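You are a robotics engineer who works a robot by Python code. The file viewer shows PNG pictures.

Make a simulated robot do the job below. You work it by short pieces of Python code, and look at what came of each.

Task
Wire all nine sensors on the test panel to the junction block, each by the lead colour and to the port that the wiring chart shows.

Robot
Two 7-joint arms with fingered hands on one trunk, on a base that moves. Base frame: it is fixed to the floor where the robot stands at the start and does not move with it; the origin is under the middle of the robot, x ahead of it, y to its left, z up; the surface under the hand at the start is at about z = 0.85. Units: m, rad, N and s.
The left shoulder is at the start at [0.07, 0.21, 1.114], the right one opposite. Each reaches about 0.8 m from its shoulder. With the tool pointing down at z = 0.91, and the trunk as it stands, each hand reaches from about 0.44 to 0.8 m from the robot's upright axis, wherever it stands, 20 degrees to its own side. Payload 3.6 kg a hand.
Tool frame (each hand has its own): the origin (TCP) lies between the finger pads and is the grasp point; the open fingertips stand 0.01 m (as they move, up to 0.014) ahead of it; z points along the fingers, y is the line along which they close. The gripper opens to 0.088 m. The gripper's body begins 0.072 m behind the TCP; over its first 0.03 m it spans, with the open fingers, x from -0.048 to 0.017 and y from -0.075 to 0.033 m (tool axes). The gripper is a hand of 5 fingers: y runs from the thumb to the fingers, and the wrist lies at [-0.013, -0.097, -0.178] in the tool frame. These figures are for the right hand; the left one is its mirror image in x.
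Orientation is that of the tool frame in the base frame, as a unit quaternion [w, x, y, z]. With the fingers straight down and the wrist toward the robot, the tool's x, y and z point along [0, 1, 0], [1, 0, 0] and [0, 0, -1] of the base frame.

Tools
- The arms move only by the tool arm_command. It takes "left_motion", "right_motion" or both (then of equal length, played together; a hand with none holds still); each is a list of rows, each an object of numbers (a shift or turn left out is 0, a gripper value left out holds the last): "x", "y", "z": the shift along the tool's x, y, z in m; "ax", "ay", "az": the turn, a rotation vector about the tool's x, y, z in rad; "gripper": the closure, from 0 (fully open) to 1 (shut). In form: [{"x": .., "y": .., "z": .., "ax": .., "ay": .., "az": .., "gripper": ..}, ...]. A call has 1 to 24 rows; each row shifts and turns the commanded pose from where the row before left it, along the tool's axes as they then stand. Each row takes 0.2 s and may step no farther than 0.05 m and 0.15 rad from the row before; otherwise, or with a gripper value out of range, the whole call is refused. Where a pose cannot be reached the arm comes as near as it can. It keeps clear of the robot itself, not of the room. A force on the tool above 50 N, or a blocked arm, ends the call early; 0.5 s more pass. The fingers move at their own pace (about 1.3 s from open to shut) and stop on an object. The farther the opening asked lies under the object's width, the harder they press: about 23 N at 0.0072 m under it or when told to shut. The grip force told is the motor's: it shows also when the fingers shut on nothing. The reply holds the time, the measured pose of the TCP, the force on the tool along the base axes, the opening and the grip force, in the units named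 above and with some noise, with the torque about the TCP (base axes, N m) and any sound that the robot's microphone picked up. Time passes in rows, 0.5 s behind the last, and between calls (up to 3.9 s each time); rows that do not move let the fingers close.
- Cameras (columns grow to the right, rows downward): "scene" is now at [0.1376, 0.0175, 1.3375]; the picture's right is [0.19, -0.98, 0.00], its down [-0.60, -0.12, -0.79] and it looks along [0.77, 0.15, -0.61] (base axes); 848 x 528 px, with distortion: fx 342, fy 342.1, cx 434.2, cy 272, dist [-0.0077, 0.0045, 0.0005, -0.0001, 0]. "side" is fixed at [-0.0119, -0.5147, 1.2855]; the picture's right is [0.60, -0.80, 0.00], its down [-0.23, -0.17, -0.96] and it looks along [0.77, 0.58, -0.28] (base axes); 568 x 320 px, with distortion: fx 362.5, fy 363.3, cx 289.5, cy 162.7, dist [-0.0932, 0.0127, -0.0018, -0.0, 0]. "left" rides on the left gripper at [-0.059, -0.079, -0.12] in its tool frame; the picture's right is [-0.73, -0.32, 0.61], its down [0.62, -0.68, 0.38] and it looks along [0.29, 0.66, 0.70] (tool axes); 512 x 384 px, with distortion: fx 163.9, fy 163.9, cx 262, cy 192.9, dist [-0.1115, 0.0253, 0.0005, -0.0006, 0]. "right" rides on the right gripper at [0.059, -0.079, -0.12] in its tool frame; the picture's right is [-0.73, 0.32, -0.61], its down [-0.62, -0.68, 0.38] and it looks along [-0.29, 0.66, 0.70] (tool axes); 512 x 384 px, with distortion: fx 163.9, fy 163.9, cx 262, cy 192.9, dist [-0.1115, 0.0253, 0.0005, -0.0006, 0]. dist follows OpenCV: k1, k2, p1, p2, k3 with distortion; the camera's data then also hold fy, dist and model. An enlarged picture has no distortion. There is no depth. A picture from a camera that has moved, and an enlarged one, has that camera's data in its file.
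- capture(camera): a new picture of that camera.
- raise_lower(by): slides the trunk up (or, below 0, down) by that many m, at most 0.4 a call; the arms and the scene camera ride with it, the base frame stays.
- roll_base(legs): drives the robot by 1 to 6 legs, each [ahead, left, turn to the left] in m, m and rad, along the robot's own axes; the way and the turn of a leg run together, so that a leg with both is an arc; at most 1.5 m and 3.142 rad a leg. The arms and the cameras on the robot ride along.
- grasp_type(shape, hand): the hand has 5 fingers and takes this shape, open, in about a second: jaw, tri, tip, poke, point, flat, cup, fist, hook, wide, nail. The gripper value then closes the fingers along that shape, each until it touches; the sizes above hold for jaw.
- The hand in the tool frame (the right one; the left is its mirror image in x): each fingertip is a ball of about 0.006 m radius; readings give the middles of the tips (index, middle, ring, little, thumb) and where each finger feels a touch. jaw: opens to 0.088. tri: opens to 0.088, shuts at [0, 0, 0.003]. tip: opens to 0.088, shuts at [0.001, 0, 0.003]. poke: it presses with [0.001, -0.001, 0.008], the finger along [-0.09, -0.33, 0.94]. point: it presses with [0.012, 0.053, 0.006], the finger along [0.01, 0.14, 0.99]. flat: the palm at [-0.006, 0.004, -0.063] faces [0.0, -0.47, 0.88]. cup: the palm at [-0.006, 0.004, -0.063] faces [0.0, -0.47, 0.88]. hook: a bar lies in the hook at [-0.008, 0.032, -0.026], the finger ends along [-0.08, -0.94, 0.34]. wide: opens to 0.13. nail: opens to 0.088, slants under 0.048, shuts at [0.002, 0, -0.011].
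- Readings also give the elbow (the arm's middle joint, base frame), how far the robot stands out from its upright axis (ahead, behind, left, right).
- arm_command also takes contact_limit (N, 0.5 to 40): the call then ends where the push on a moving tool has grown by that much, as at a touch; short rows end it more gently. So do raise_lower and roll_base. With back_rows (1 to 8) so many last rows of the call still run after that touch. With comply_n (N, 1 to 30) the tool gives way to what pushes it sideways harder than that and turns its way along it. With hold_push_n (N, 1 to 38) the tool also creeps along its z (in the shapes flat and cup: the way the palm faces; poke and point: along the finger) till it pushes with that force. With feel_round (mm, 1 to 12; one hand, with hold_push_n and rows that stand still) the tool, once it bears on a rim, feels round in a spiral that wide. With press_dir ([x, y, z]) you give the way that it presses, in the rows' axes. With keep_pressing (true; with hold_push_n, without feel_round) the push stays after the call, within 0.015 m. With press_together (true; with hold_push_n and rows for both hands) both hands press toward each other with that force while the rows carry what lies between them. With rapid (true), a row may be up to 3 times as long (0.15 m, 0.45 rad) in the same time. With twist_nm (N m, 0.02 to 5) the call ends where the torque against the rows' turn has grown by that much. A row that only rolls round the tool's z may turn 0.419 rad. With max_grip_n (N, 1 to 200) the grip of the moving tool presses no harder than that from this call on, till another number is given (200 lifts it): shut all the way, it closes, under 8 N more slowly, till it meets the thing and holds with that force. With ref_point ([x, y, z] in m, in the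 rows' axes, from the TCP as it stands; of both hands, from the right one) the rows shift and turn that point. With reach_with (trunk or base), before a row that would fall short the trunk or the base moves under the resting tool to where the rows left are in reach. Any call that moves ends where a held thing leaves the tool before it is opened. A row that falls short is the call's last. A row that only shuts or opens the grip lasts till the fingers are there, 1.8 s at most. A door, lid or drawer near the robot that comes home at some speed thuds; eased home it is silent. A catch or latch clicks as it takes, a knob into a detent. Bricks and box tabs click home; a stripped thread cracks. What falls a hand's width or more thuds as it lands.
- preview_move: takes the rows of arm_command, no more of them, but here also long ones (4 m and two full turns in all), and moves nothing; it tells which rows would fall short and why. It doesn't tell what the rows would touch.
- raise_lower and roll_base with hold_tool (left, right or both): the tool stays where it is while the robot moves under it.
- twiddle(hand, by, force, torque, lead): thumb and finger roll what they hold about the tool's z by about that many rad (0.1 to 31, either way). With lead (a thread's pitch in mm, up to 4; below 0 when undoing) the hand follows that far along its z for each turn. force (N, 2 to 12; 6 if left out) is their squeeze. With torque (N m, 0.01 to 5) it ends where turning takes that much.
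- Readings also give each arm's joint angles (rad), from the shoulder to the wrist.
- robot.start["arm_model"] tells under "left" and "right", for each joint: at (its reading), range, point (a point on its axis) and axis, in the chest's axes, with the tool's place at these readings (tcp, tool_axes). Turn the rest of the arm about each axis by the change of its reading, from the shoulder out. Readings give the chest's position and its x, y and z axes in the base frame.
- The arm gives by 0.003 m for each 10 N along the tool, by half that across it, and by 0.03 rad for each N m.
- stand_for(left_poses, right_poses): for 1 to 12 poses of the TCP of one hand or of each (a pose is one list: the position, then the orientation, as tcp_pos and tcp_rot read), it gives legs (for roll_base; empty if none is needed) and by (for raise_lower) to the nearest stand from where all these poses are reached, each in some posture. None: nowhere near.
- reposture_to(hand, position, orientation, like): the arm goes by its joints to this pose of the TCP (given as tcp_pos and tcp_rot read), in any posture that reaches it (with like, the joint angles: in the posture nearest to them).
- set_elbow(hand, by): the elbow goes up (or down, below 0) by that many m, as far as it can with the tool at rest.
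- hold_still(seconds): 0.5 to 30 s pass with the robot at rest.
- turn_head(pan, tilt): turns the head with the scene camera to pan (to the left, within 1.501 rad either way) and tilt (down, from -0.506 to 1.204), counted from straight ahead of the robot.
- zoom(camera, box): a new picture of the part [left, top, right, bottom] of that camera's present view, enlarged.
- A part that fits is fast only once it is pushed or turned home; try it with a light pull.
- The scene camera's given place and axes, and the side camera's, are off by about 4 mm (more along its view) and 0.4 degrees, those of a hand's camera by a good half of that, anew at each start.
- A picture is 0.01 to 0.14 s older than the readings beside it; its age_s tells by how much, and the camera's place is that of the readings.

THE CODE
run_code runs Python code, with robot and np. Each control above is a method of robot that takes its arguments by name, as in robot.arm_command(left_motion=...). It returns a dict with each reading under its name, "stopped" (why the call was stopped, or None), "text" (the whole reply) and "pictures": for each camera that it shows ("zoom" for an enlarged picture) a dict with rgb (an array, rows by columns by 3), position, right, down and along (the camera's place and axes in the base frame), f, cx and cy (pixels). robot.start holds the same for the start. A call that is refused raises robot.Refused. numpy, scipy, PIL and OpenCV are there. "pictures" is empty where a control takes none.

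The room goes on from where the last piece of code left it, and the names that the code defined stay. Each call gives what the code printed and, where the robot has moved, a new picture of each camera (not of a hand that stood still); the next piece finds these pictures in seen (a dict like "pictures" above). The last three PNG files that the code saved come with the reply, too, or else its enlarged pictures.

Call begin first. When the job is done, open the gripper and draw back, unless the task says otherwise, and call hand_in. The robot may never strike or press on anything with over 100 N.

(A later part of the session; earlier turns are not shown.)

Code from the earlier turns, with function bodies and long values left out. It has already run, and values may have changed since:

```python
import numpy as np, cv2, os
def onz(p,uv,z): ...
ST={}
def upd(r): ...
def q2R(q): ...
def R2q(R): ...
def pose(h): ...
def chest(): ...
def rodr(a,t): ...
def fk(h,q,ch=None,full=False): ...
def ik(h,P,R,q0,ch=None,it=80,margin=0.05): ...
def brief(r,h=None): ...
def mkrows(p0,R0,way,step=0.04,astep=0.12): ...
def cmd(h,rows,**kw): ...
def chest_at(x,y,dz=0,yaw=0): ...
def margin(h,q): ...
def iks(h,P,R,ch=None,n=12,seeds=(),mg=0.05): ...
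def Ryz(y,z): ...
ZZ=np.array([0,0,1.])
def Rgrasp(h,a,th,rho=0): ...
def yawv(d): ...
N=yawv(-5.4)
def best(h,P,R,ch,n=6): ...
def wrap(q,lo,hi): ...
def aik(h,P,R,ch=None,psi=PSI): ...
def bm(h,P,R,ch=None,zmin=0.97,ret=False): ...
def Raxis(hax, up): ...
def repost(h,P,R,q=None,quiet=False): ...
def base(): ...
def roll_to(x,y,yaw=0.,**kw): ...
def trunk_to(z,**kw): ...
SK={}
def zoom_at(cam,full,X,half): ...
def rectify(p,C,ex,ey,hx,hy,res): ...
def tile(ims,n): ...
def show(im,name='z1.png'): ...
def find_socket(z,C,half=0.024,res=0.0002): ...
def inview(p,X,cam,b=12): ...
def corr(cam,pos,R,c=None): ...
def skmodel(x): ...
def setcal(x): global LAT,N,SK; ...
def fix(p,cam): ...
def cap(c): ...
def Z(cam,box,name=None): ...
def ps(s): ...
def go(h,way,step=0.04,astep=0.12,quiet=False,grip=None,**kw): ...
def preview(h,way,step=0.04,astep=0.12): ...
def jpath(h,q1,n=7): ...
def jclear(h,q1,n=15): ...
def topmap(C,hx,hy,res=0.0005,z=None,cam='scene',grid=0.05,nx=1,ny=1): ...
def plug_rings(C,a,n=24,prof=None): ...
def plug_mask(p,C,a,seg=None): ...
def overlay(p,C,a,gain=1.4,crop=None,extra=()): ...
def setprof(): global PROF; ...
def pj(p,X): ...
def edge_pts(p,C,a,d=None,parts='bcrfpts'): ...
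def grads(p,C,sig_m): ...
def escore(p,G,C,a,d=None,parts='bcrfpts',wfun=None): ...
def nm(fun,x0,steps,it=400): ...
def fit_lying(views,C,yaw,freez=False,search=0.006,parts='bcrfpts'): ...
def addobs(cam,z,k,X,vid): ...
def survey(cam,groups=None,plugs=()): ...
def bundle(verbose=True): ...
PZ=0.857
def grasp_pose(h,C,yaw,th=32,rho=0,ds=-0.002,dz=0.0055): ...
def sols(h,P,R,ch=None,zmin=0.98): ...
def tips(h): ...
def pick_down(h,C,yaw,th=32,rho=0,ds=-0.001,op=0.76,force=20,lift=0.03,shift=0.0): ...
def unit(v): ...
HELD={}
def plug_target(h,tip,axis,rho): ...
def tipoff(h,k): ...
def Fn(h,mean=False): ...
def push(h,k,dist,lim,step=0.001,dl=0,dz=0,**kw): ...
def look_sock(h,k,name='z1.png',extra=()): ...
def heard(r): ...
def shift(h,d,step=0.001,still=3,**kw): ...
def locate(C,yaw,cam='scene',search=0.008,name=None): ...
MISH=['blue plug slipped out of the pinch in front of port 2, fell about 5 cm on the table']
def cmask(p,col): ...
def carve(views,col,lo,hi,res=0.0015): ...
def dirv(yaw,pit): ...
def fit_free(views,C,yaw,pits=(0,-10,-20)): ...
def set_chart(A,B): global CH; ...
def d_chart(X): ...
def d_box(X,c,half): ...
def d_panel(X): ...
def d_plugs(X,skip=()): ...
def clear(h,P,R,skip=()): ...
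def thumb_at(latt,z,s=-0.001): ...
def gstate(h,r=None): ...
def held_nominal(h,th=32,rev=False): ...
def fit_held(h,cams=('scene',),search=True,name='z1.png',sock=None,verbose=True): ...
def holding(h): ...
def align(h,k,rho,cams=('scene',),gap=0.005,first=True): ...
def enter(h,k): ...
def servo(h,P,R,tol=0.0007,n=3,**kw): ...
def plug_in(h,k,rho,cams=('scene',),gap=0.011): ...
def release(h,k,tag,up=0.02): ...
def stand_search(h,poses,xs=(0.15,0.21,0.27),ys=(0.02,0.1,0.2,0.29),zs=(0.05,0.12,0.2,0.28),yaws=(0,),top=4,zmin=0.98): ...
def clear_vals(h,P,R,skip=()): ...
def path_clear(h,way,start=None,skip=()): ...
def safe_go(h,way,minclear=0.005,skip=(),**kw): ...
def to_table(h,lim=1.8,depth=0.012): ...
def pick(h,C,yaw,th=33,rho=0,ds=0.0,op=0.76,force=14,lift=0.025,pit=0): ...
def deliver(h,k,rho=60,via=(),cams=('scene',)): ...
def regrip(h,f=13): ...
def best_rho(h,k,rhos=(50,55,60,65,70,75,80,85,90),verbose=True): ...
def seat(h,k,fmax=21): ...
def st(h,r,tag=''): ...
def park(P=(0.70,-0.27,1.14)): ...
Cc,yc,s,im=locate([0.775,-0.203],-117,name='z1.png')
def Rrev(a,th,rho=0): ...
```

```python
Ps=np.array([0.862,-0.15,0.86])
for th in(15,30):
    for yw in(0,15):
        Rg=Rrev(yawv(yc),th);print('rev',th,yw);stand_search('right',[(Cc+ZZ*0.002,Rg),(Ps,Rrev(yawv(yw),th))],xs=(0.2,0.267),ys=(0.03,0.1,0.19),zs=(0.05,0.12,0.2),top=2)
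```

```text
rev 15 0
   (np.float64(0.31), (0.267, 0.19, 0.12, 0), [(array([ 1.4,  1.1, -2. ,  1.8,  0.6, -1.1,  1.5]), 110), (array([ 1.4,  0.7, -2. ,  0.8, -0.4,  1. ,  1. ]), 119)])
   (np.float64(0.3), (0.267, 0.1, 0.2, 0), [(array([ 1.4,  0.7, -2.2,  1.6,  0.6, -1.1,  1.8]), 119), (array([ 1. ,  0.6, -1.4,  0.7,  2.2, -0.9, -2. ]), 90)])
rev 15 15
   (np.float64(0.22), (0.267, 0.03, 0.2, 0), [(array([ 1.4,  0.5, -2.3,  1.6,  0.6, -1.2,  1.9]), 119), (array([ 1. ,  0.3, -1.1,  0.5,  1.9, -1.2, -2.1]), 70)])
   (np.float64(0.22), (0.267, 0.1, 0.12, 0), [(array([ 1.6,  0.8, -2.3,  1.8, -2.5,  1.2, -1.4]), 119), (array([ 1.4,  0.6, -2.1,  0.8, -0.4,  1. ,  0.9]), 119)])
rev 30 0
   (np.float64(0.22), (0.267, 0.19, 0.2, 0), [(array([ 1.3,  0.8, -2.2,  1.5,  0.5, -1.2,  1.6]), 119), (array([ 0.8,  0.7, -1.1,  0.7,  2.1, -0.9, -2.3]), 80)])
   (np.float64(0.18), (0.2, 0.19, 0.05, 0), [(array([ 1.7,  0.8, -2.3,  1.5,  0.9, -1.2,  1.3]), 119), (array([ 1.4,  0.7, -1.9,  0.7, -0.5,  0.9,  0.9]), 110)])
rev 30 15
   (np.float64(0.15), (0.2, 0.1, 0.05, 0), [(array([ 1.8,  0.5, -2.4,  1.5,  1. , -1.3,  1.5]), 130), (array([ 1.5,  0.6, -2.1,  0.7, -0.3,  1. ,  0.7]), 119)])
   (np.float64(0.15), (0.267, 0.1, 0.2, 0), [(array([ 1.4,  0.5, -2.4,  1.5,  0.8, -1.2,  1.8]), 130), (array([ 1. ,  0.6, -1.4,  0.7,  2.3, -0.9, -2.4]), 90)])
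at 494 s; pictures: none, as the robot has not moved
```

```python
def pick(h,C,yaw,th=33,rho=0,ds=0.0,op=0.76,force=20,lift=0.025,pit=0,rev=False,tolz=0.0025):
    a=dirv(yaw,pit);Rg=Rrev(yawv(yaw),th,rho) if rev else Rgrasp(h,yawv(yaw),th,rho);Pg=C+a*ds-Rg@np.array([0,0,0.0026])
    r=go(h,[(Pg+ZZ*0.018,Rg)],quiet=True,grip=op,step=0.015)
    if not r['ok']: return False
    r=servo(h,Pg+ZZ*0.013,Rg,contact_limit=3,n=1)
    if r['stopped']: print('touch',r.get(h+'_touch'));return False
    p,R=pose(h);r=cmd(h,mkrows(p,R,[(Pg+ZZ*0.003,Rg)],0.004),contact_limit=3)
    if r['stopped']: print('touch early',r.get(h+'_touch'),tips(h)[[0,4],2]);return False
    for i in range(4):
        m=tips(h)[[0,4]].mean(0)-C
        if m[2]<0.0004: break
        p,R=pose(h);r=cmd(h,mkrows(p,R,[(np.r_[Pg[:2],p[2]-m[2]-0.0006],Rg)],0.001),contact_limit=2.5)
        if r['stopped'] and (tips(h)[[0,4],2].min()<0.8577 or i>0): break
    t=tips(h)[[0,4]];m=t.mean(0)-C;print('down: tips z',t[:,2],'mid-plug mm (along,lat,z)',np.round(1000*np.array([m@a,m@np.cross(ZZ,yawv(yaw)),m[2]]),1),'F',ST[h+'_force'],'touch',r.get(h+'_touch'))
    if m[2]>tolz: return False
    r=cmd(h,[{'gripper':1.0},{},{}],max_grip_n=force);gstate(h,r)
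    if not holding(h): return False
    held_nominal(h,th-pit,rev)
    if lift:
        p,R=pose(h);r=go(h,[(p+ZZ*lift,R)],step=0.012,quiet=True)
    return (not r['stopped']) and holding(h)
def put_down(h,op=0.74,up=0.035):
    r=to_table(h,depth=0.02);p,R=pose(h);Cw=p+R@HELD[h][0];print('put: tips z',tips(h)[[0,4],2],'touch' if r['stopped'] else 'no touch')
    cmd(h,[{'gripper':op},{},{}]);go(h,[(p+ZZ*up,R)],step=0.012,quiet=True);return np.r_[Cw[:2],PZ]
def approach(h,P,R,via=None,prefer=1,high=0.1):
    """go to the pose by rows if possible, else change posture at a point above it"""
    via=[(P+ZZ*high,R)] if via is None else via
    way=via+[(P,R)]
    pv=preview(h,way+[(P-ZZ*0.035,R)])
    if 'fall short' not in pv: return safe_go(h,way,quiet=True)
    s=sols(h,*way[-2]);s=[a for a in (s[::-1] if prefer>0 else s) if a is not None]
    print('reposture:',ps(s),'|',jclear(h,s[0][0]) if s else '');return None
Rg=Rrev(yawv(yc),12);Pg=Cc-Rg@np.array([0,0,0.0026])
r=approach('right',Pg+ZZ*0.04,Rg)
if r and r['ok']:
    print(ST['right_joint angles'])
    Rs=Rrev(yawv(8),12);Ps=np.array([0.860,-0.146,0.872])
    wayk=[(np.array([0.825,-0.19,0.89]),Rrev(yawv(-55),12)),(Ps+ZZ*0.01,Rs),(Ps,Rs)]
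    pv=preview('right',[(Pg,Rg)]+wayk);print(pv[:250],path_clear('right',wayk))
    if 'fall short' not in pv and pick('right',Cc,yc,12,rev=True):
        r=safe_go('right',wayk,step=0.02,quiet=True)
        if r and r['ok'] and holding('right'): Cw=put_down('right');print(Cw)
```

```text
[1.496, 1.049, -2.189, 1.744, -2.592, 0.997, -1.543]
right hand would fall short: row 14, 17, 20 (row 14: joint 3, 5 at its end (1 is at the shoulder); short by 0.006 m and 0.105 rad; the last pose is in reach with the trunk moved by -0.05 m; with reach_with the robot looks for a place from which the r [0.2646 0.016  0.1756 0.013 ]
at 499 s; pictures: scene, right, side
```

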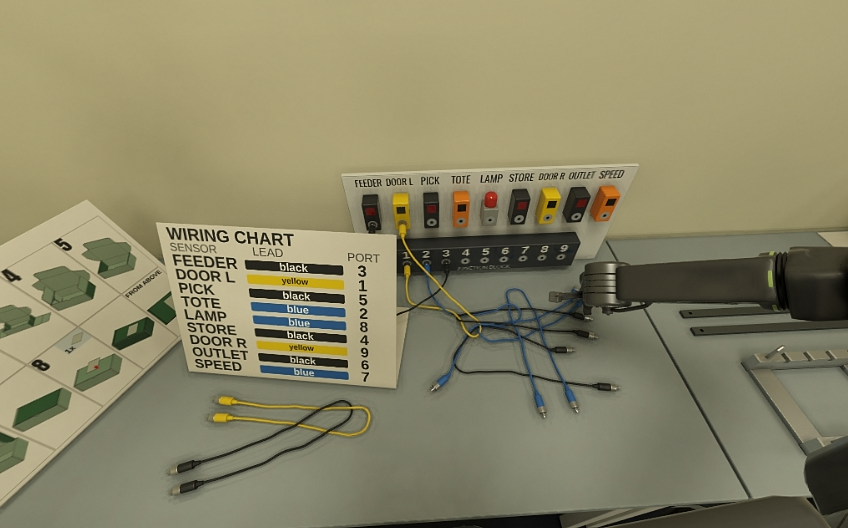

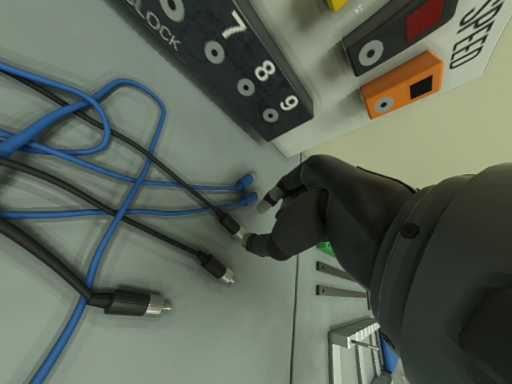

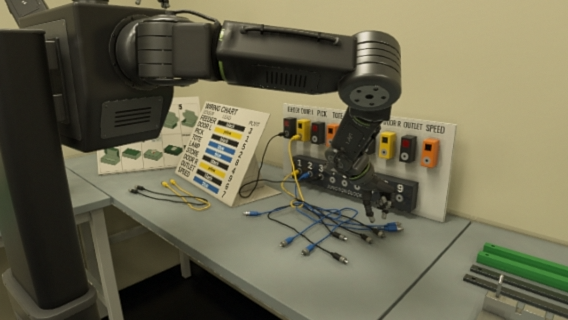

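```python
def flip(h,P,R,branch,zmin=0.98):
    """rise to P (same orientation), then change to the given wrist branch (0: j6<0, 1: j6>0)"""
    s=sols(h,P,R,zmin=zmin)[branch];print(ps([s]),jclear(h,s[0]));return s[0]
Pf=np.array([0.70,-0.24,1.02]);Rf=Rrev(yawv(-80),12)
safe_go('right',[(pose('right')[0]+ZZ*0.06,Rg),(Pf,Rg)],quiet=True)
q=flip('right',Pf,Rf,0)
```

```text
[-0.6  1.3  0.4  2.1  0.9 -1.   0.3] m0.42 psi85 min gap to panel tcp 0.088 cam 0.185; min z tcp 1.008 cam 1.103 elbow 1.212 wrist 1.191; max y -0.011 -0.100
at 500 s; pictures: scene, right, side
```

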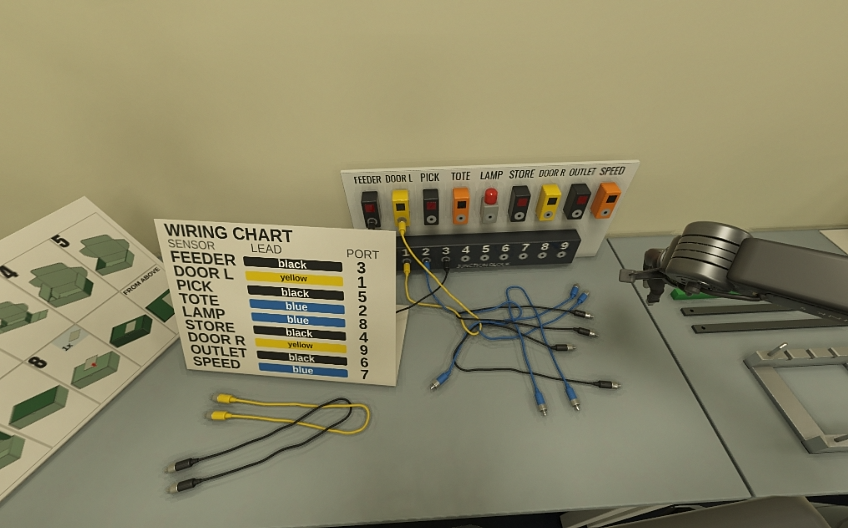

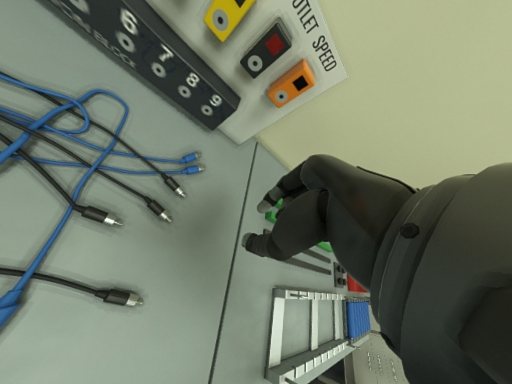

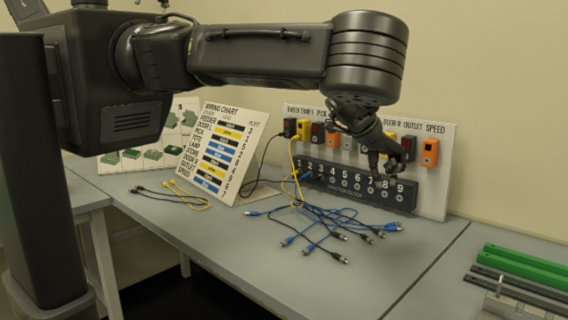

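```python
def sols(h,P,R,ch=None,zmin=0.98):
    Q,m,EL,PS=aik(h,P,R,ch);out=[]
    for sg in(-1,1):
        ok=(EL[:,2]>zmin)&(PS>np.radians(20))&(PS<np.radians(150))&(Q[:,5]*sg>0)&(Q[:,1]<1.55)&(Q[:,2]<-0.6)&(Q[:,0]>0.2)
        if ok.any():
            i=np.argmax(np.where(ok,m,-9));out.append((Q[i],m[i],np.degrees(PS[i])))
        else: out.append(None)
    return out
Pf=np.array([0.73,-0.2,1.0]);q=flip('right',Pf,Rf,0)
repost('right',Pf,Rf,q)
r=approach('right',Pg+ZZ*0.04,Rg,high=0.06)
if r and r['ok']:
    print(ST['right_joint angles'])
    pv=preview('right',[(Pg,Rg)]+wayk);print(pv[:250])
    if 'fall short' not in pv and pick('right',Cc,yc,12,rev=True):
        r=safe_go('right',wayk,step=0.02,quiet=True)
        if r and r['ok'] and holding('right'): Cw=put_down('right');print(Cw)
```

```text
[ 0.5  1.5 -0.8  2.1  0.8 -0.9  0.6] m0.45 psi95 min gap to panel tcp 0.093 cam 0.190; min z tcp 1.001 cam 1.091 elbow 1.246 wrist 1.177; max y -0.040 -0.112
t=503.8 stopped=None
 right pos [ 0.7299 -0.2     1.0009] F [0.6, 0.1, -0.3] T [0.02, 0.01, 0.03] w 0.0253 g 0.2 q [ 0.59  1.48 -0.88  2.08  0.81 -0.87  0.6 ] elb [ 0.37 -0.32  1.25]
[0.557, 1.047, -0.913, 1.758, 0.4, -1.244, 1.101]
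right hand would fall short: row 21 (row 21: joint 6 at its end (1 is at the shoulder); short by 0.004 m and 0.0 rad; the last pose is in reach with the trunk moved by -0.05 m; with reach_with the robot looks for a place from which the rows are in re
at 506 s; pictures: scene, right, side
```

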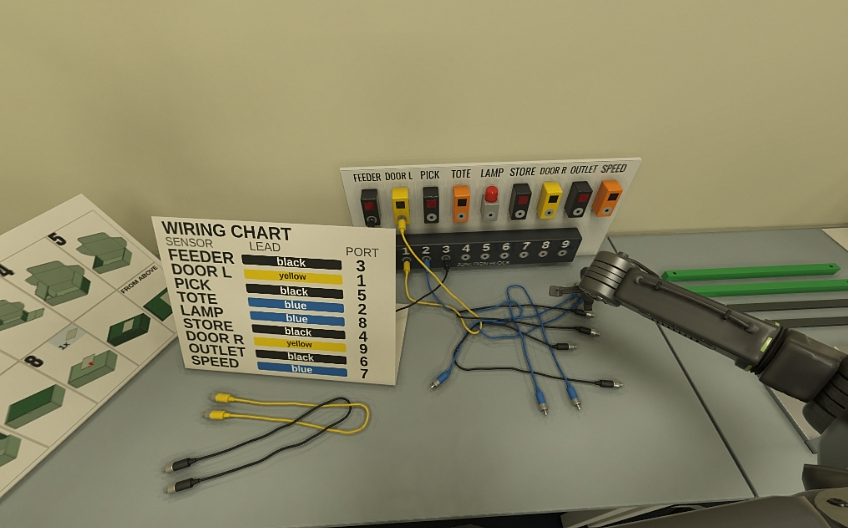

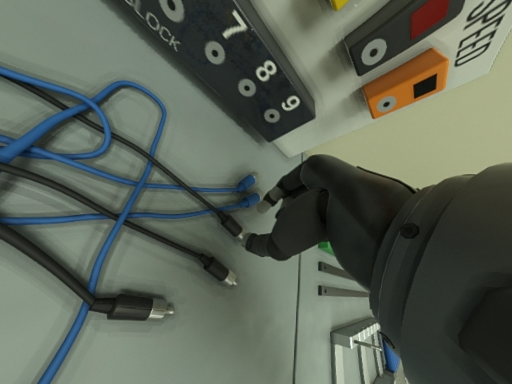

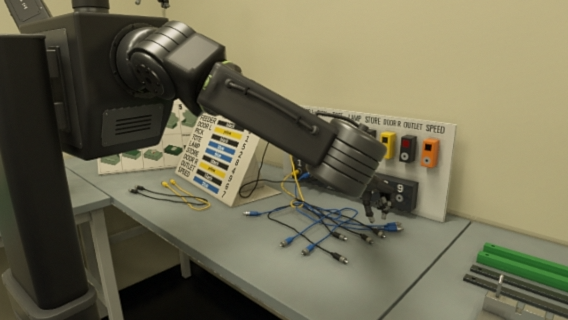

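```python
trunk_to(1.245,hold_tool='right');r=upd(robot.set_elbow(hand='right',by=0.09));brief(r,'right')
Rs=Rrev(yawv(5),12);wayk=[(np.array([0.825,-0.19,0.89]),Rrev(yawv(-55),12)),(Ps+ZZ*0.01,Rs),(Ps,Rs)]
pv=preview('right',[(Pg,Rg)]+wayk+[(Ps-ZZ*0.012,Rs)]);print(pv[:250])
if 'fall short' not in pv and pick('right',Cc,yc,12,rev=True):
    r=safe_go('right',wayk,step=0.02,quiet=True)
    if r and r['ok'] and holding('right'): Cw=put_down('right');print(Cw)
```

```text
chest [0.2684, 0.1897, 1.2454] None
t=508.6 stopped=None
 right pos [ 0.7751 -0.1981  0.8982] F [-1.1, 0.0, 0.4] T [0.01, -0.01, 0.01] w 0.0253 g 0.1 q [ 1.38  1.15 -1.89  1.82  0.6  -1.12  1.41] elb [ 0.48 -0.29  1.21]
every row is in reach
right fingertips at the last pose, as now bent (base frame): [[0.857, -0.129, 0.856], [0.858, -0.151, 0.9], [0.869, -0.152, 0.909], [0.878, -0.152, 0.917], [0.86, -0.166, 0.858]]
down: tips z [0.8576 0.8583] mid-plug mm (along,lat,z) [-1.4 -0.3  1. ] F [0.4, -1.4, 1.9] touch [None, None, None, None, [0.0029, -0.02, 0.0106]]
w 0.0049 g 11.8 F [-0.3, -0.6, 2.1] tips [[0.0005, 0.0094, 0.0036], [-0.0066, -0.0031, -0.0445], [-0.001, -0.0112, 0.0035]] touch [[0.0011, 0.0075, 0.0052], None, [-0.0002, -0.0069, 0.0026]]
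put: tips z [0.8567 0.8576] touch
[ 0.8621 -0.1469  0.857 ]
at 527 s; pictures: scene, right, left, side
```

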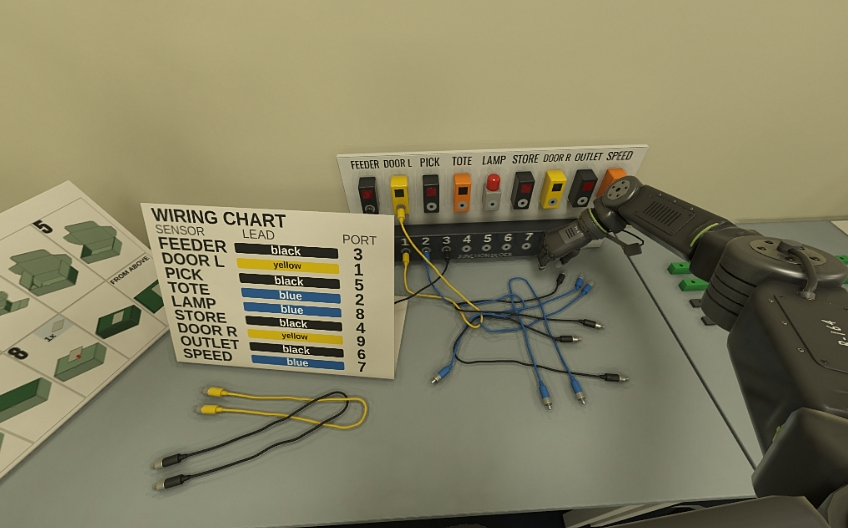

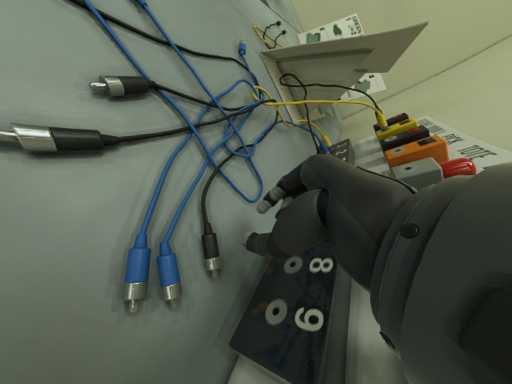

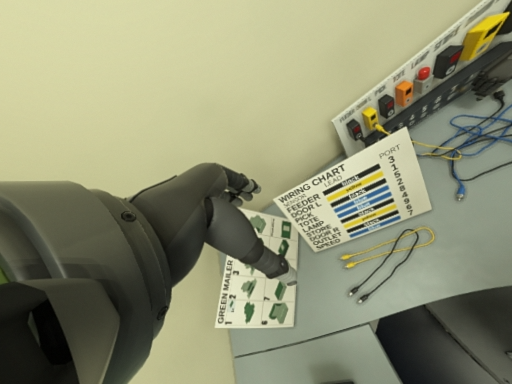

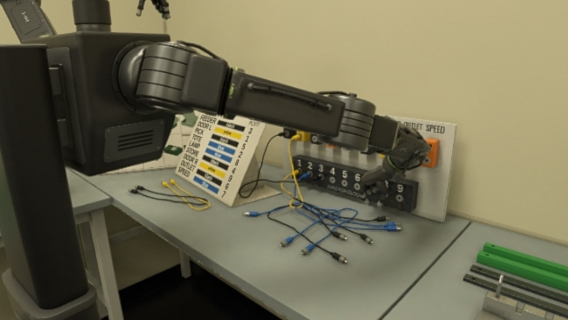

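```python
def to_ready(P=(0.78,-0.17,1.03),yaw=0,rho=45,branch=1):
    P=np.array(P);p,R=pose('right');safe_go('right',[(np.array([min(p[0],0.79),p[1],max(p[2],0.98)]),R)],quiet=True)
    R1=Rgrasp('right',yawv(yaw),33,rho);s=sols('right',P,R1)[branch];print(ps([s]),jclear('right',s[0]));return P,R1,s[0]
P1,R1,q=to_ready()
f=cap('scene');c0=onz(f,(561,278),PZ);Cc,yc,s,im=locate(c0[:2],-22,name='z1.png')
```

```text
[ 1.9  1.4 -2.1  1.9 -1.8  0.9 -0.6] m0.42 psi100 min gap to panel tcp -0.026 cam 0.102; min z tcp 0.975 cam 1.082 elbow 1.215 wrist 1.157; max y -0.089 -0.206
plug scene [ 0.8505 -0.1773] yaw -39.3 score 29
at 528 s; pictures: scene, right, side, z1.png
```

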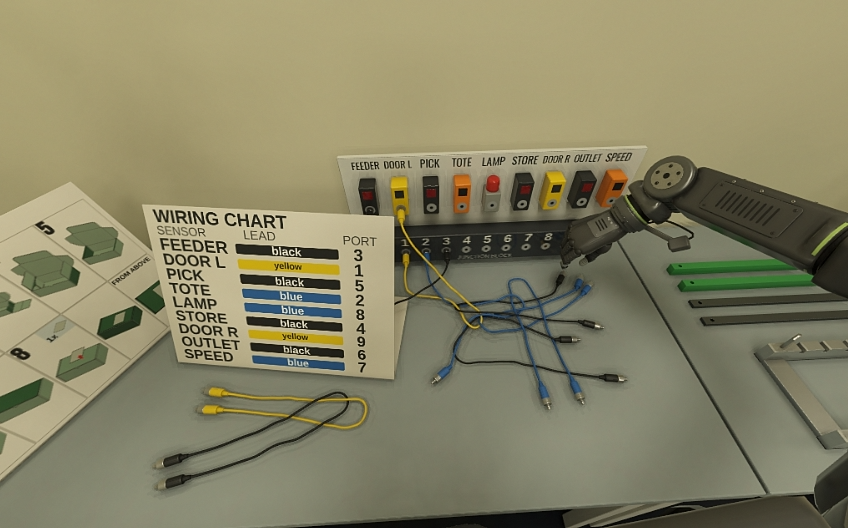

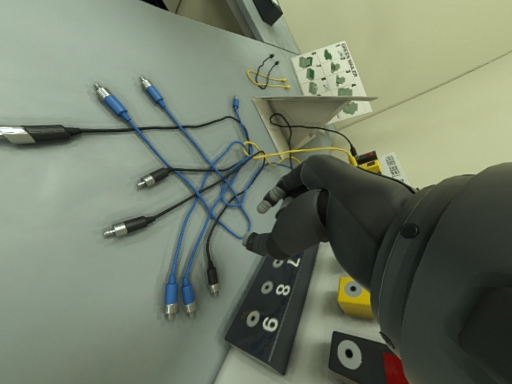

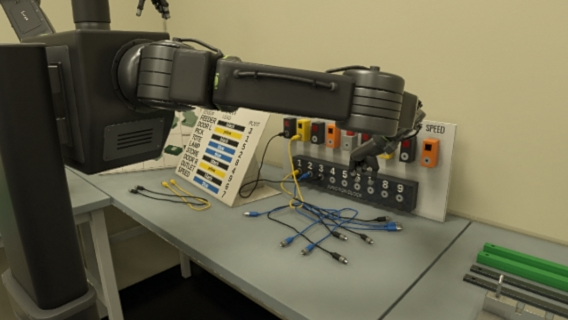

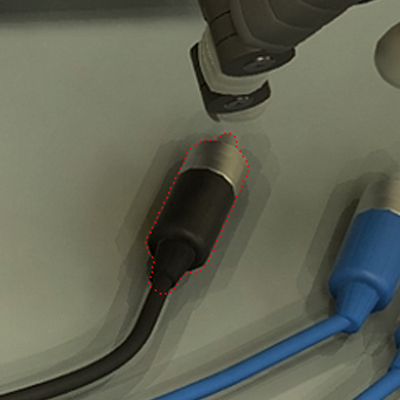

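```python
for th,rho,dy in((28,0,0),(28,8,0),(28,8,8),(15,5,0)):
    print(th,rho,dy);stand_search('right',[(Cc+ZZ*0.002,Rgrasp('right',yawv(yc+dy),th,rho))],xs=(0.24,0.275),ys=(0.1,0.2,0.29),zs=(0.08,0.15,0.22),top=2)
p,R=pose('right')
way=[(np.array([0.72,-0.15,1.02]),R),(np.array([0.72,-0.15,1.04]),Rgrasp('right',yawv(-80),-25,45)),(np.array([0.76,-0.15,1.03]),Rgrasp('right',yawv(-20),25,50))]
print(path_clear('right',way),preview('right',way)[:300])
```

```text
28 0 0
   (np.float64(0.14), (0.275, 0.2, 0.22, 0), [(array([ 1.2,  0.3, -2.3,  0.5, -1.8,  1.3, -0.1]), 130)])
   (np.float64(0.13), (0.275, 0.29, 0.15, 0), [(array([ 1.4,  0.5, -2.3,  0.8, -1.9,  1.3, -0.1]), 130)])
28 8 0
   (np.float64(0.32), (0.275, 0.29, 0.22, 0), [(array([ 1.2,  0.5, -2.2,  0.6, -1.8,  1.1, -0.2]), 130)])
   (np.float64(0.27), (0.24, 0.29, 0.15, 0), [(array([ 1.3,  0.5, -2.2,  0.6, -1.8,  1.1, -0.3]), 130)])
28 8 8
   (np.float64(0.38), (0.275, 0.29, 0.22, 0), [(array([ 1.2,  0.6, -2.2,  0.7, -2. ,  1. , -0.2]), 130)])
   (np.float64(0.32), (0.24, 0.29, 0.15, 0), [(array([ 1.4,  0.6, -2.2,  0.8, -1.9,  1.1, -0.3]), 130)])
15 5 0
   (np.float64(0.16), (0.275, 0.29, 0.15, 0), [(array([ 1.4,  0.5, -2.2,  0.7,  1.5, -1.3,  2.7]), 130)])
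   (np.float64(0.13), (0.275, 0.2, 0.22, 0), [(array([ 1.1,  0.3, -2. ,  0.4,  1.4, -1.3,  2.7]), 119)])
[0.2945 0.0977 0.2276 0.1248] right hand would fall short: row 14, 15, 16, 17, 18, 19, 20 (row 14: joint 6, 7 at its end (1 is at the shoulder); short by 0.001 m and 0.052 rad; another posture of the arm reaches the last pose; with reach_with the robot looks for a place from which the rows are in reach)
right fingertips at the l
at 528 s; pictures: scene, side
```

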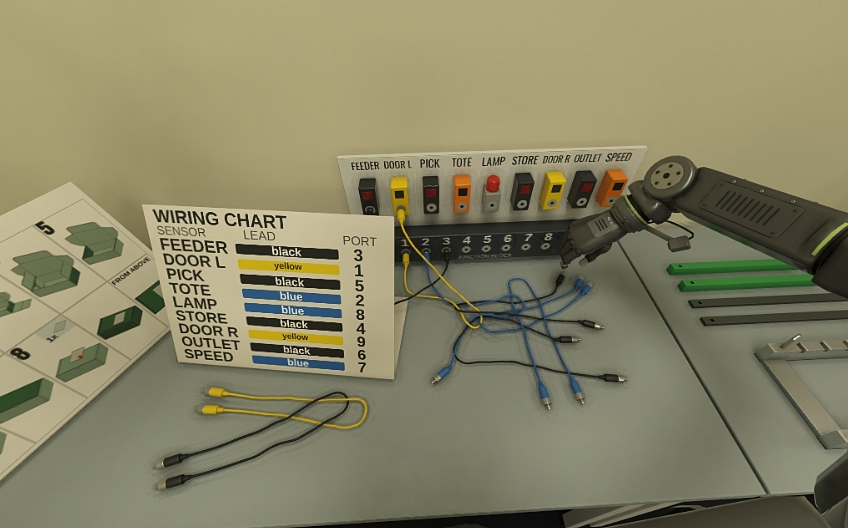

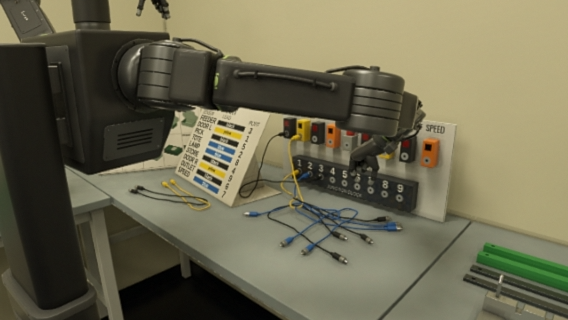

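```python
def jpath_clear(h,q1,n=21):
    q0=np.array(ST[h+'_joint angles']);out=[]
    for t in np.linspace(0,1,n):
        P,R,pts,_=fk(h,q0+(q1-q0)*t,full=True);out.append(np.r_[clear_vals(h,P,R),pts[3][2]-0.85-0.06])
    return np.min(out,0)
def change(h,P,R,branch,need=0.05):
    s=sols(h,P,R)[branch]
    if s is None: print('no solution');return False
    c=jpath_clear(h,s[0]);print('change',ps([s]),'clear',np.round(c,3))
    if c.min()<need: return False
    repost(h,np.array(P),R,s[0],quiet=True);print('  q',ST[h+'_joint angles']);return True
trunk_to(1.31)
p,R=pose('right');safe_go('right',[(np.array([0.62,-0.17,1.08]),R)],quiet=True)
if change('right',np.array([0.68,-0.17,1.1]),Rgrasp('right',yawv(0),33,55),1):
    roll_to(0.272,0.27)
    Rg=Rgrasp('right',yawv(yc+5),29,5);Pg=Cc-Rg@np.array([0,0,0.0026]);print(ps(sols('right',Pg,Rg)))
    r=approach('right',Pg+ZZ*0.04-yawv(yc)*0.01,Rg,via=[(np.array([0.8,-0.15,1.0]),Rgrasp('right',yawv(-15),30,35))])
    if r and r['ok']:
        upd(robot.hold_still(seconds=0.5));zr=zoom_at('right',cap('right'),Cc,0.045);zsd=zoom_at('side',cap('side'),Cc,0.05)
        C5,y5,p5,s=fit_free([zr,zsd],Cc,yc,pits=(0,-8));print(C5,y5,p5,s,ST['right_joint angles'])
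        show(tile([overlay(v,C5,dirv(y5,p5),crop=0.05) for v in(zr,zsd)],2))
```

```text
chest [0.267, 0.1896, 1.308] None
no solution
at 531 s; pictures: scene, right, left, side
```

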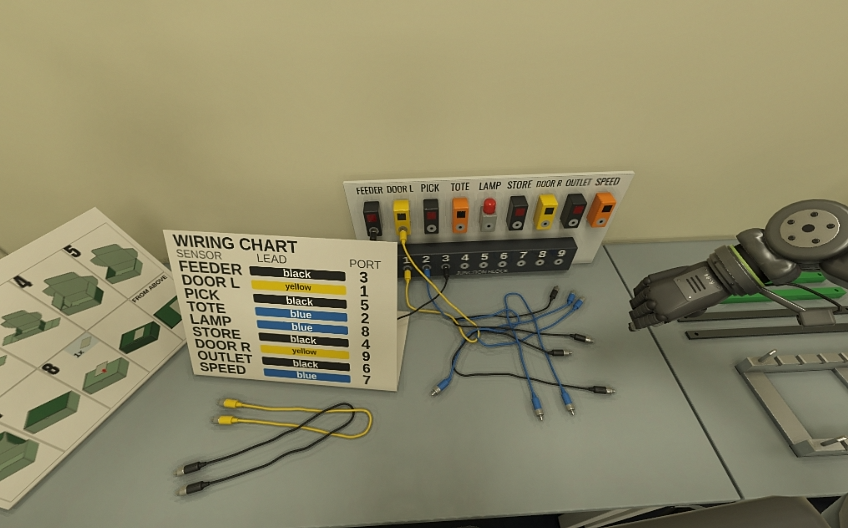

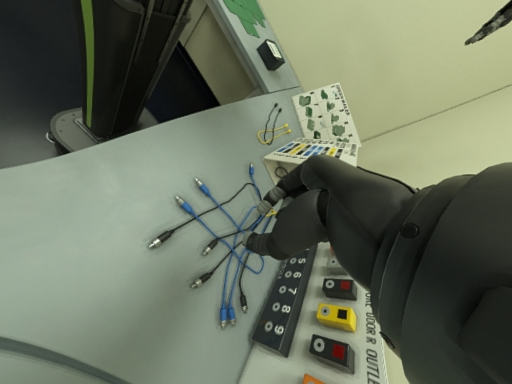

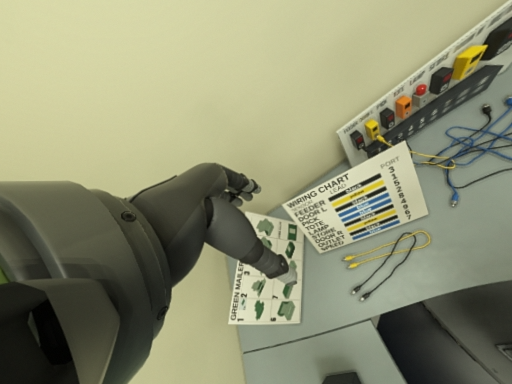

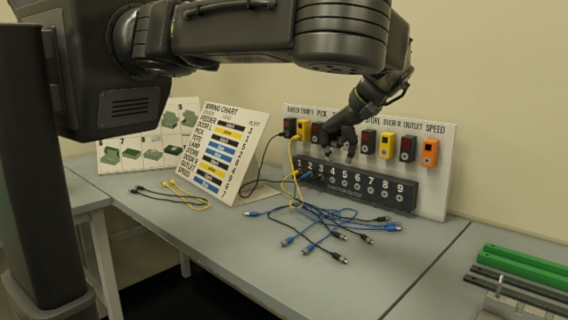

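```python
def auto_change(h,Rs,branch,xs=(0.62,0.68,0.74),dys=(-0.3,-0.2,-0.1),zs=(1.02,1.08),need=0.04):
    out=[]
    for R in Rs:
        for x in xs:
            for dy in dys:
                for z in zs:
                    P=np.array([x,base()[1]+dy,z]);s=sols(h,P,R)[branch]
                    if s is None or s[1]<0.25: continue
                    c=jpath_clear(h,s[0],11);out.append((min(c.min(),0.12)+0.03*s[1],c,P,R,s))
    if not out: print('none');return False
    b=max(out,key=lambda o:o[0]);print('change to',b[2],ps([b[4]]),'clear',np.round(b[1],3))
    if b[1].min()<need: return False
    repost(h,b[2],b[3],b[4][0],quiet=True);print('  q',ST[h+'_joint angles']);return True
print(ST['right_joint angles'])
if auto_change('right',[Rgrasp('right',yawv(0),33,55),Rgrasp('right',yawv(20),20,70)],1):
    p,R=pose('right');safe_go('right',[(np.array([0.74,-0.17,1.05]),Rgrasp('right',yawv(0),33,55))],quiet=True)
    roll_to(0.272,0.27,hold_tool='right')
    Rg=Rgrasp('right',yawv(yc+5),29,5);Pg=Cc-Rg@np.array([0,0,0.0026]);print(ps(sols('right',Pg,Rg)))
    r=approach('right',Pg+ZZ*0.04-yawv(yc)*0.01,Rg,via=[(np.array([0.8,-0.15,1.0]),Rgrasp('right',yawv(-15),30,35))])
    if r and r['ok']:
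        upd(robot.hold_still(seconds=0.5));zr=zoom_at('right',cap('right'),Cc,0.045);zsd=zoom_at('side',cap('side'),Cc,0.05)
        C5,y5,p5,s=fit_free([zr,zsd],Cc,yc,pits=(0,-8));print(C5,y5,p5,s,ST['right_joint angles'])
        show(tile([overlay(v,C5,dirv(y5,p5),crop=0.05) for v in(zr,zsd)],2))
```

```text
[1.293, 1.712, -1.487, 2.026, 2.175, -1.11, -1.623]
change to [ 0.74   -0.1073  1.02  ] [ 0.4  1.4 -0.7  2.1 -2.   0.9 -0.5] m0.45 psi90 clear [0.225 0.121 0.243 0.144 0.33 ]
  q [0.438, 1.375, -0.768, 2.077, -2.011, 0.894, -0.447]
base [0.2717 0.2665 0.003 ] chest [0.2735, 0.2655, 1.3085] None
[ 1.   0.6 -1.5  0.9  0.7 -1.4  2.9] m0.06 psi95 | [ 1.3  0.5 -2.2  0.9 -2.   1.1 -0.1] m0.27 psi130
[ 0.8507 -0.1766  0.8566] -38.59838757386261 0.6241846048254854 71.8226117638944 [1.194, 0.724, -1.792, 1.115, -2.297, 1.414, -0.096]
at 542 s; pictures: scene, right, left, side, z1.png
```

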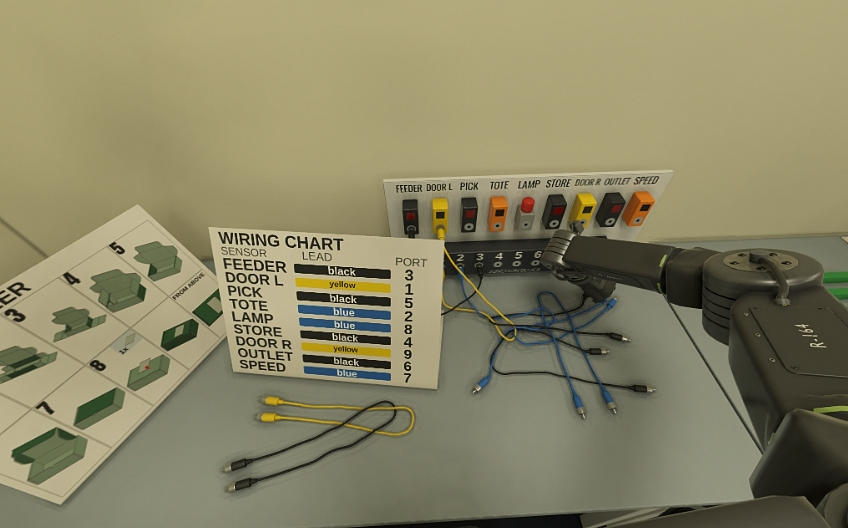

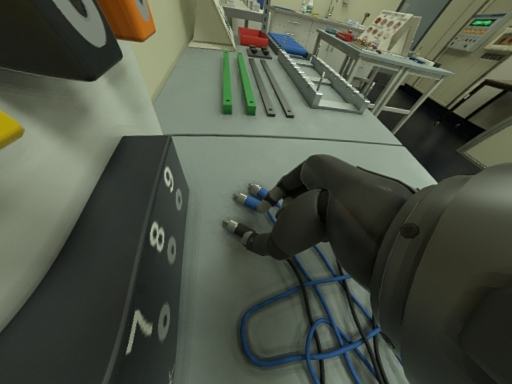

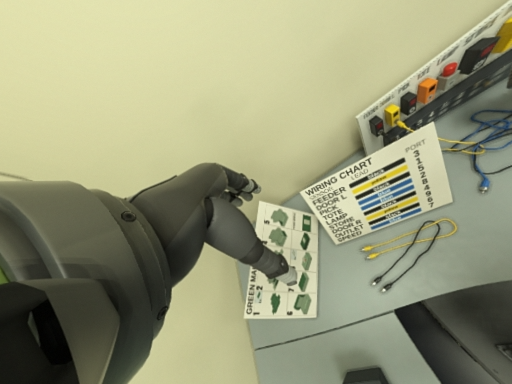

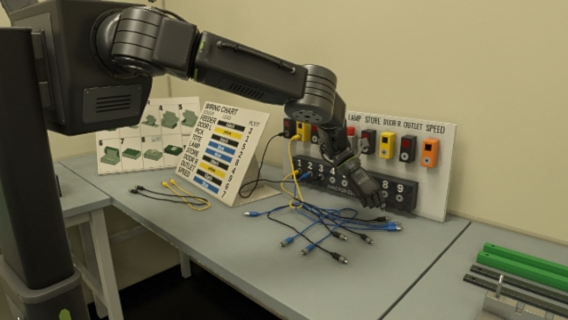

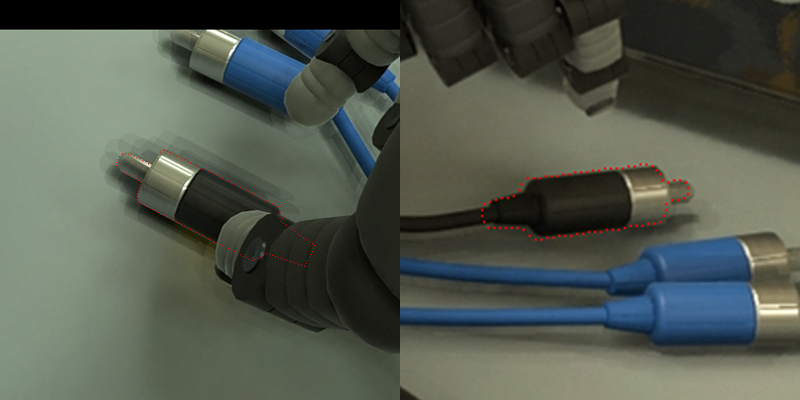

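```python
r=upd(robot.set_elbow(hand='right',by=0.05));print(ST['right_joint angles'])
def carry(h,pts,th,rho=55):
    for P,yw,pt in pts:
        r=safe_go(h,[(np.array(P),Rgrasp(h,dirv(yw,pt),th,rho))],step=0.02,astep=0.12,quiet=True)
        if r: st(h,r)
        if not(r and r['ok'] and holding(h)) or np.linalg.norm(ST[h+'_force'])>4: return False
    return True
if pick('right',C5,y5+4,29,4):
    if carry('right',[([0.855,-0.10,0.925],-10,10)],29,40) and carry('right',[([0.875,-0.02,0.93],20,12),([0.895,0.03,0.93],30,12)],29,55):
        if deliver('right','4',58): show(release('right','4','K12'),'z2.png')
```

```text
[1.48, 0.599, -2.398, 1.124, -1.915, 1.183, 0.049]
down: tips z [0.8568 0.8593] mid-plug mm (along,lat,z) [1.4 1.  1.4] F [-0.1, -0.3, 0.2] touch [[-0.0039, 0.0175, 0.0103], None, None, None, None]
w 0.0079 g 19.7 F [0.0, 0.1, 2.2] tips [[0.0006, 0.01, 0.0027], [-0.0077, -0.0028, -0.0462], [0.0001, -0.0086, 0.002]] touch [[0.0001, 0.0077, 0.0037], None, [0.0, -0.0063, 0.0032]]
 [ 0.854 -0.1    0.924] F [0.1, 0.1, 0.3] w 0.007 g 20.3  []
t=553.6 stopped=stopped in row 5 (right hand): the held thing left the tool; the commanded pose is now the measured one
 right pos [ 0.8634 -0.0653  0.9264] F [0.1, -0.3, 0.2] T [-0.01, -0.01, -0.01] w 0.0000 g 8.3 q [ 1.46  0.99 -2.17  1.44 -1.89  0.33 -0.55] elb [ 0.53 -0.19  1.27]
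 EX: right joints allow a turn about the tool's z of: [0.0, 0.0] | stopped in row 5 (right hand): the held thing left the tool; the commanded pose is now the measured one
  err 0.0469 m 0.344 rad
 [ 0.863 -0.065  0.926] F [0.1, -0.3, 0.2] w 0.0 g 8.3 stopped in row 5 (right hand): the held thing left the tool; the comma []
at 554 s; pictures: scene, right, side
```

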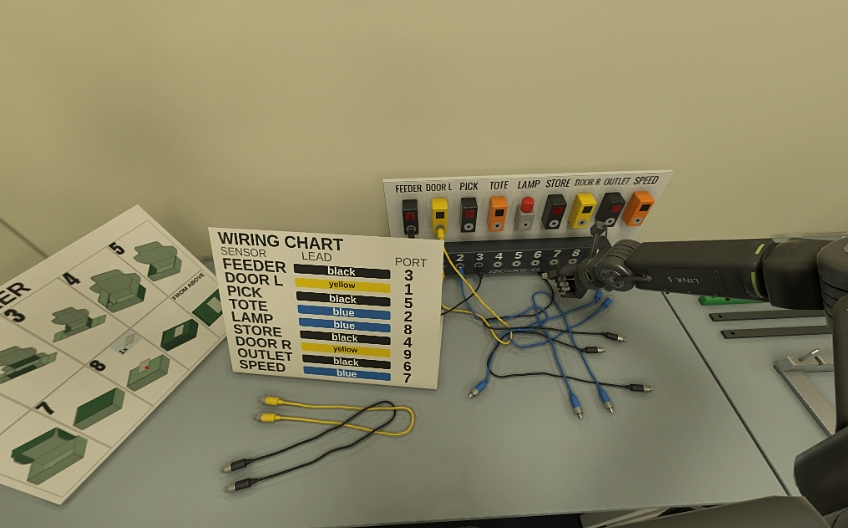

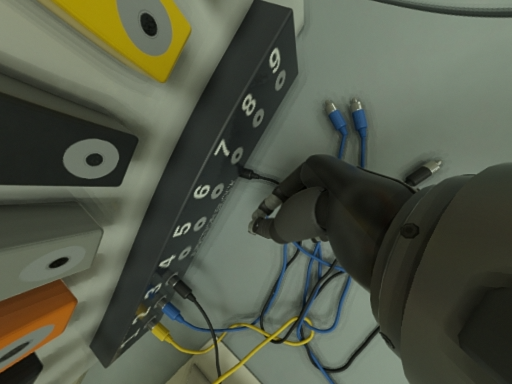

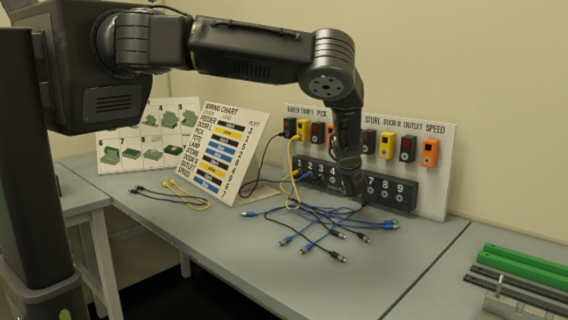

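```python
MISH.append('black plug squirted out of the pinch in front of port 6/7, fell about 7 cm on the table')
p,R=pose('right');go('right',[(p+np.array([-0.03,-0.02,0.05]),R)],grip=0.74,quiet=True,step=0.02,max_grip_n=8)
upd(robot.hold_still(seconds=1))
c0=np.array([0.90,-0.10,0.865])
zr=zoom_at('right',cap('right'),c0,0.07);zsd=zoom_at('side',cap('side'),c0,0.07)
show(tile([np.clip(v['rgb']*1.7,0,255).astype(np.uint8) for v in(zr,zsd)],2),'z2.png')
park();upd(robot.hold_still(seconds=0.5))
show(topmap([0.83,-0.07],0.13,0.19,res=0.0004,nx=1,ny=2,z=0.857),'z1.png')
```

```text
at 559 s; pictures: scene, right, side, z2.png, z1.png
```

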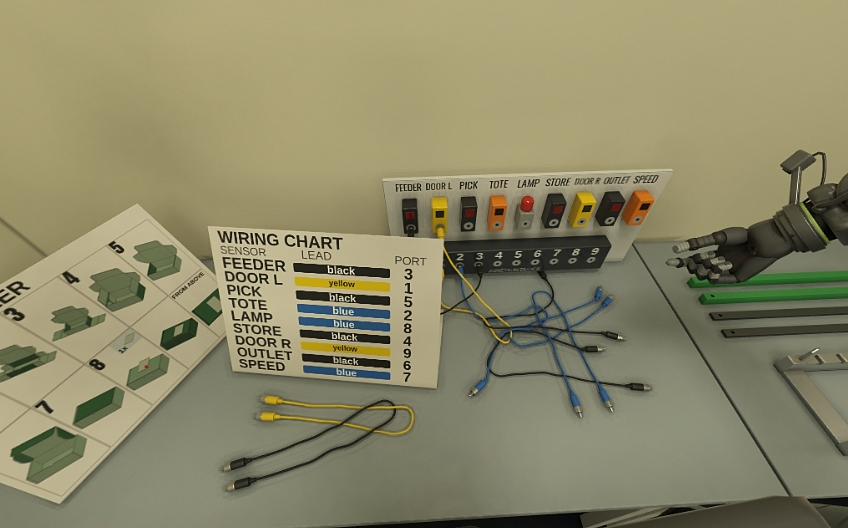

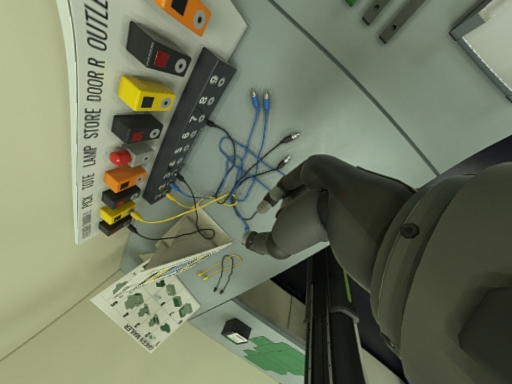

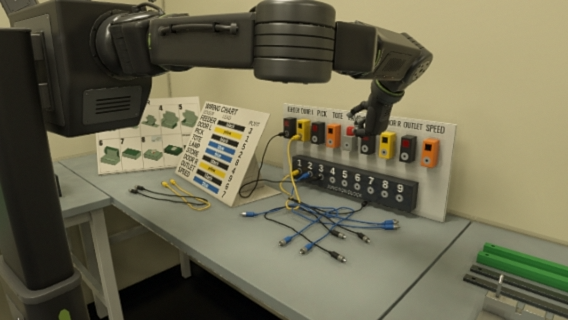

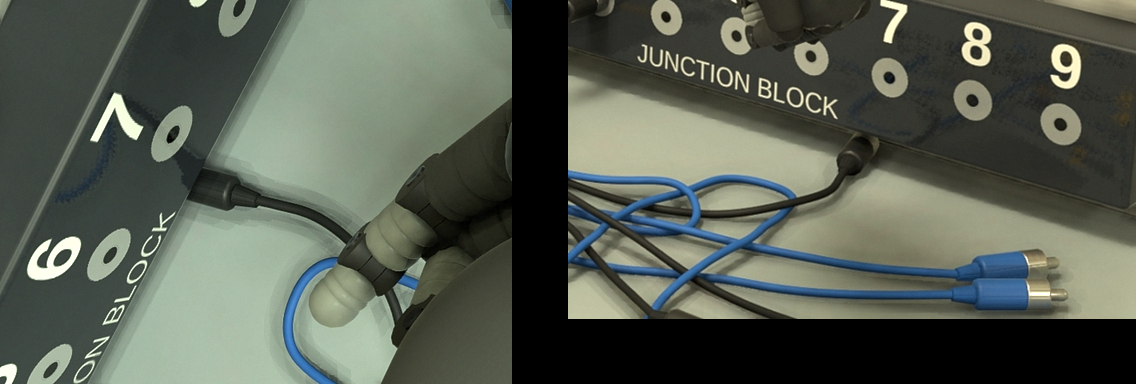

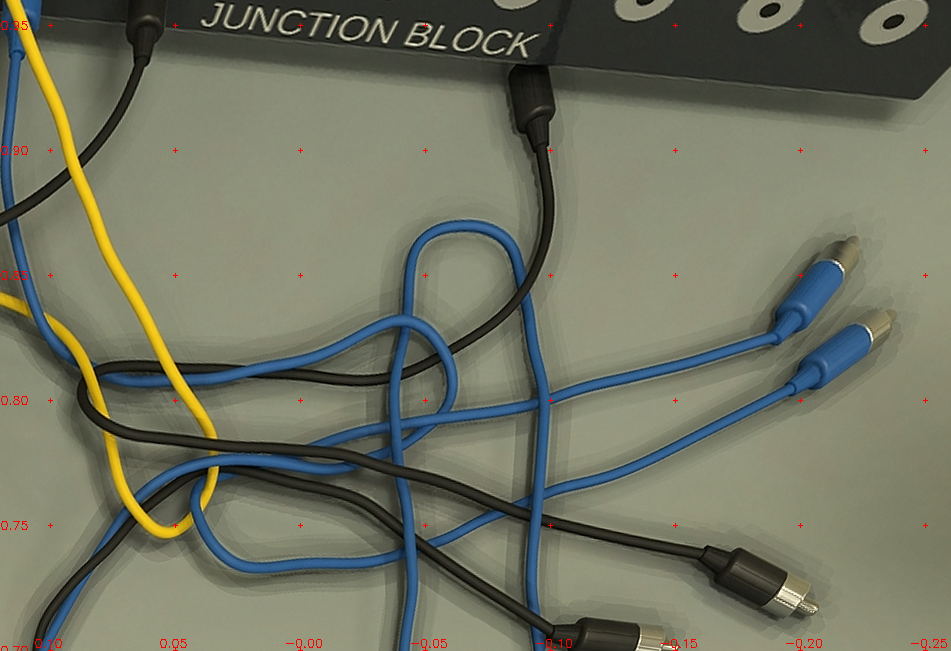

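```python
Cc=np.array([0.9225,-0.0925,PZ]);yc=10
zsc=zoom_at('scene',cap('scene'),Cc,0.04);zsd=zoom_at('side',cap('side'),Cc,0.04)
C2,y2,s=fit_lying([zsc,zsd,zr],Cc,yc,search=0.004,parts='bs');print(C2,y2,s)
show(tile([overlay(v,C2,yawv(y2),crop=0.04,gain=1.8) for v in(zsc,zsd,zr)],3))
for th in(33,38):
    Rg=Rgrasp('right',yawv(y2),th,0);Pg=C2-yawv(y2)*0.0175-Rg@np.array([0,0,0.0026]);print(th,np.round(clear_vals('right',Pg,Rg),3),np.round(clear_vals('right',Pg+ZZ*0.03,Rg),3),ps(sols('right',Pg,Rg)))
```

```text
[ 0.9199 -0.0933  0.857 ] 10.048315490643006 34.14907859711685
33 [0.17  0.011 0.108 0.001] [0.166 0.011 0.129 0.031] [ 0.9  0.7 -1.4  1.1  0.2 -1.   2.6] m0.38 psi90 | [ 1.3  0.6 -2.2  1.1 -2.6  0.9 -0.2] m0.27 psi125
38 [0.173 0.014 0.111 0.   ] [0.17  0.012 0.13  0.03 ] [ 0.5  0.5 -0.6  1.2 -0.2 -1.   2.3] m0.42 psi50 | [ 1.3  0.6 -2.3  1.2 -2.7  0.9  0. ] m0.18 psi130
at 559 s; pictures: z1.png
```

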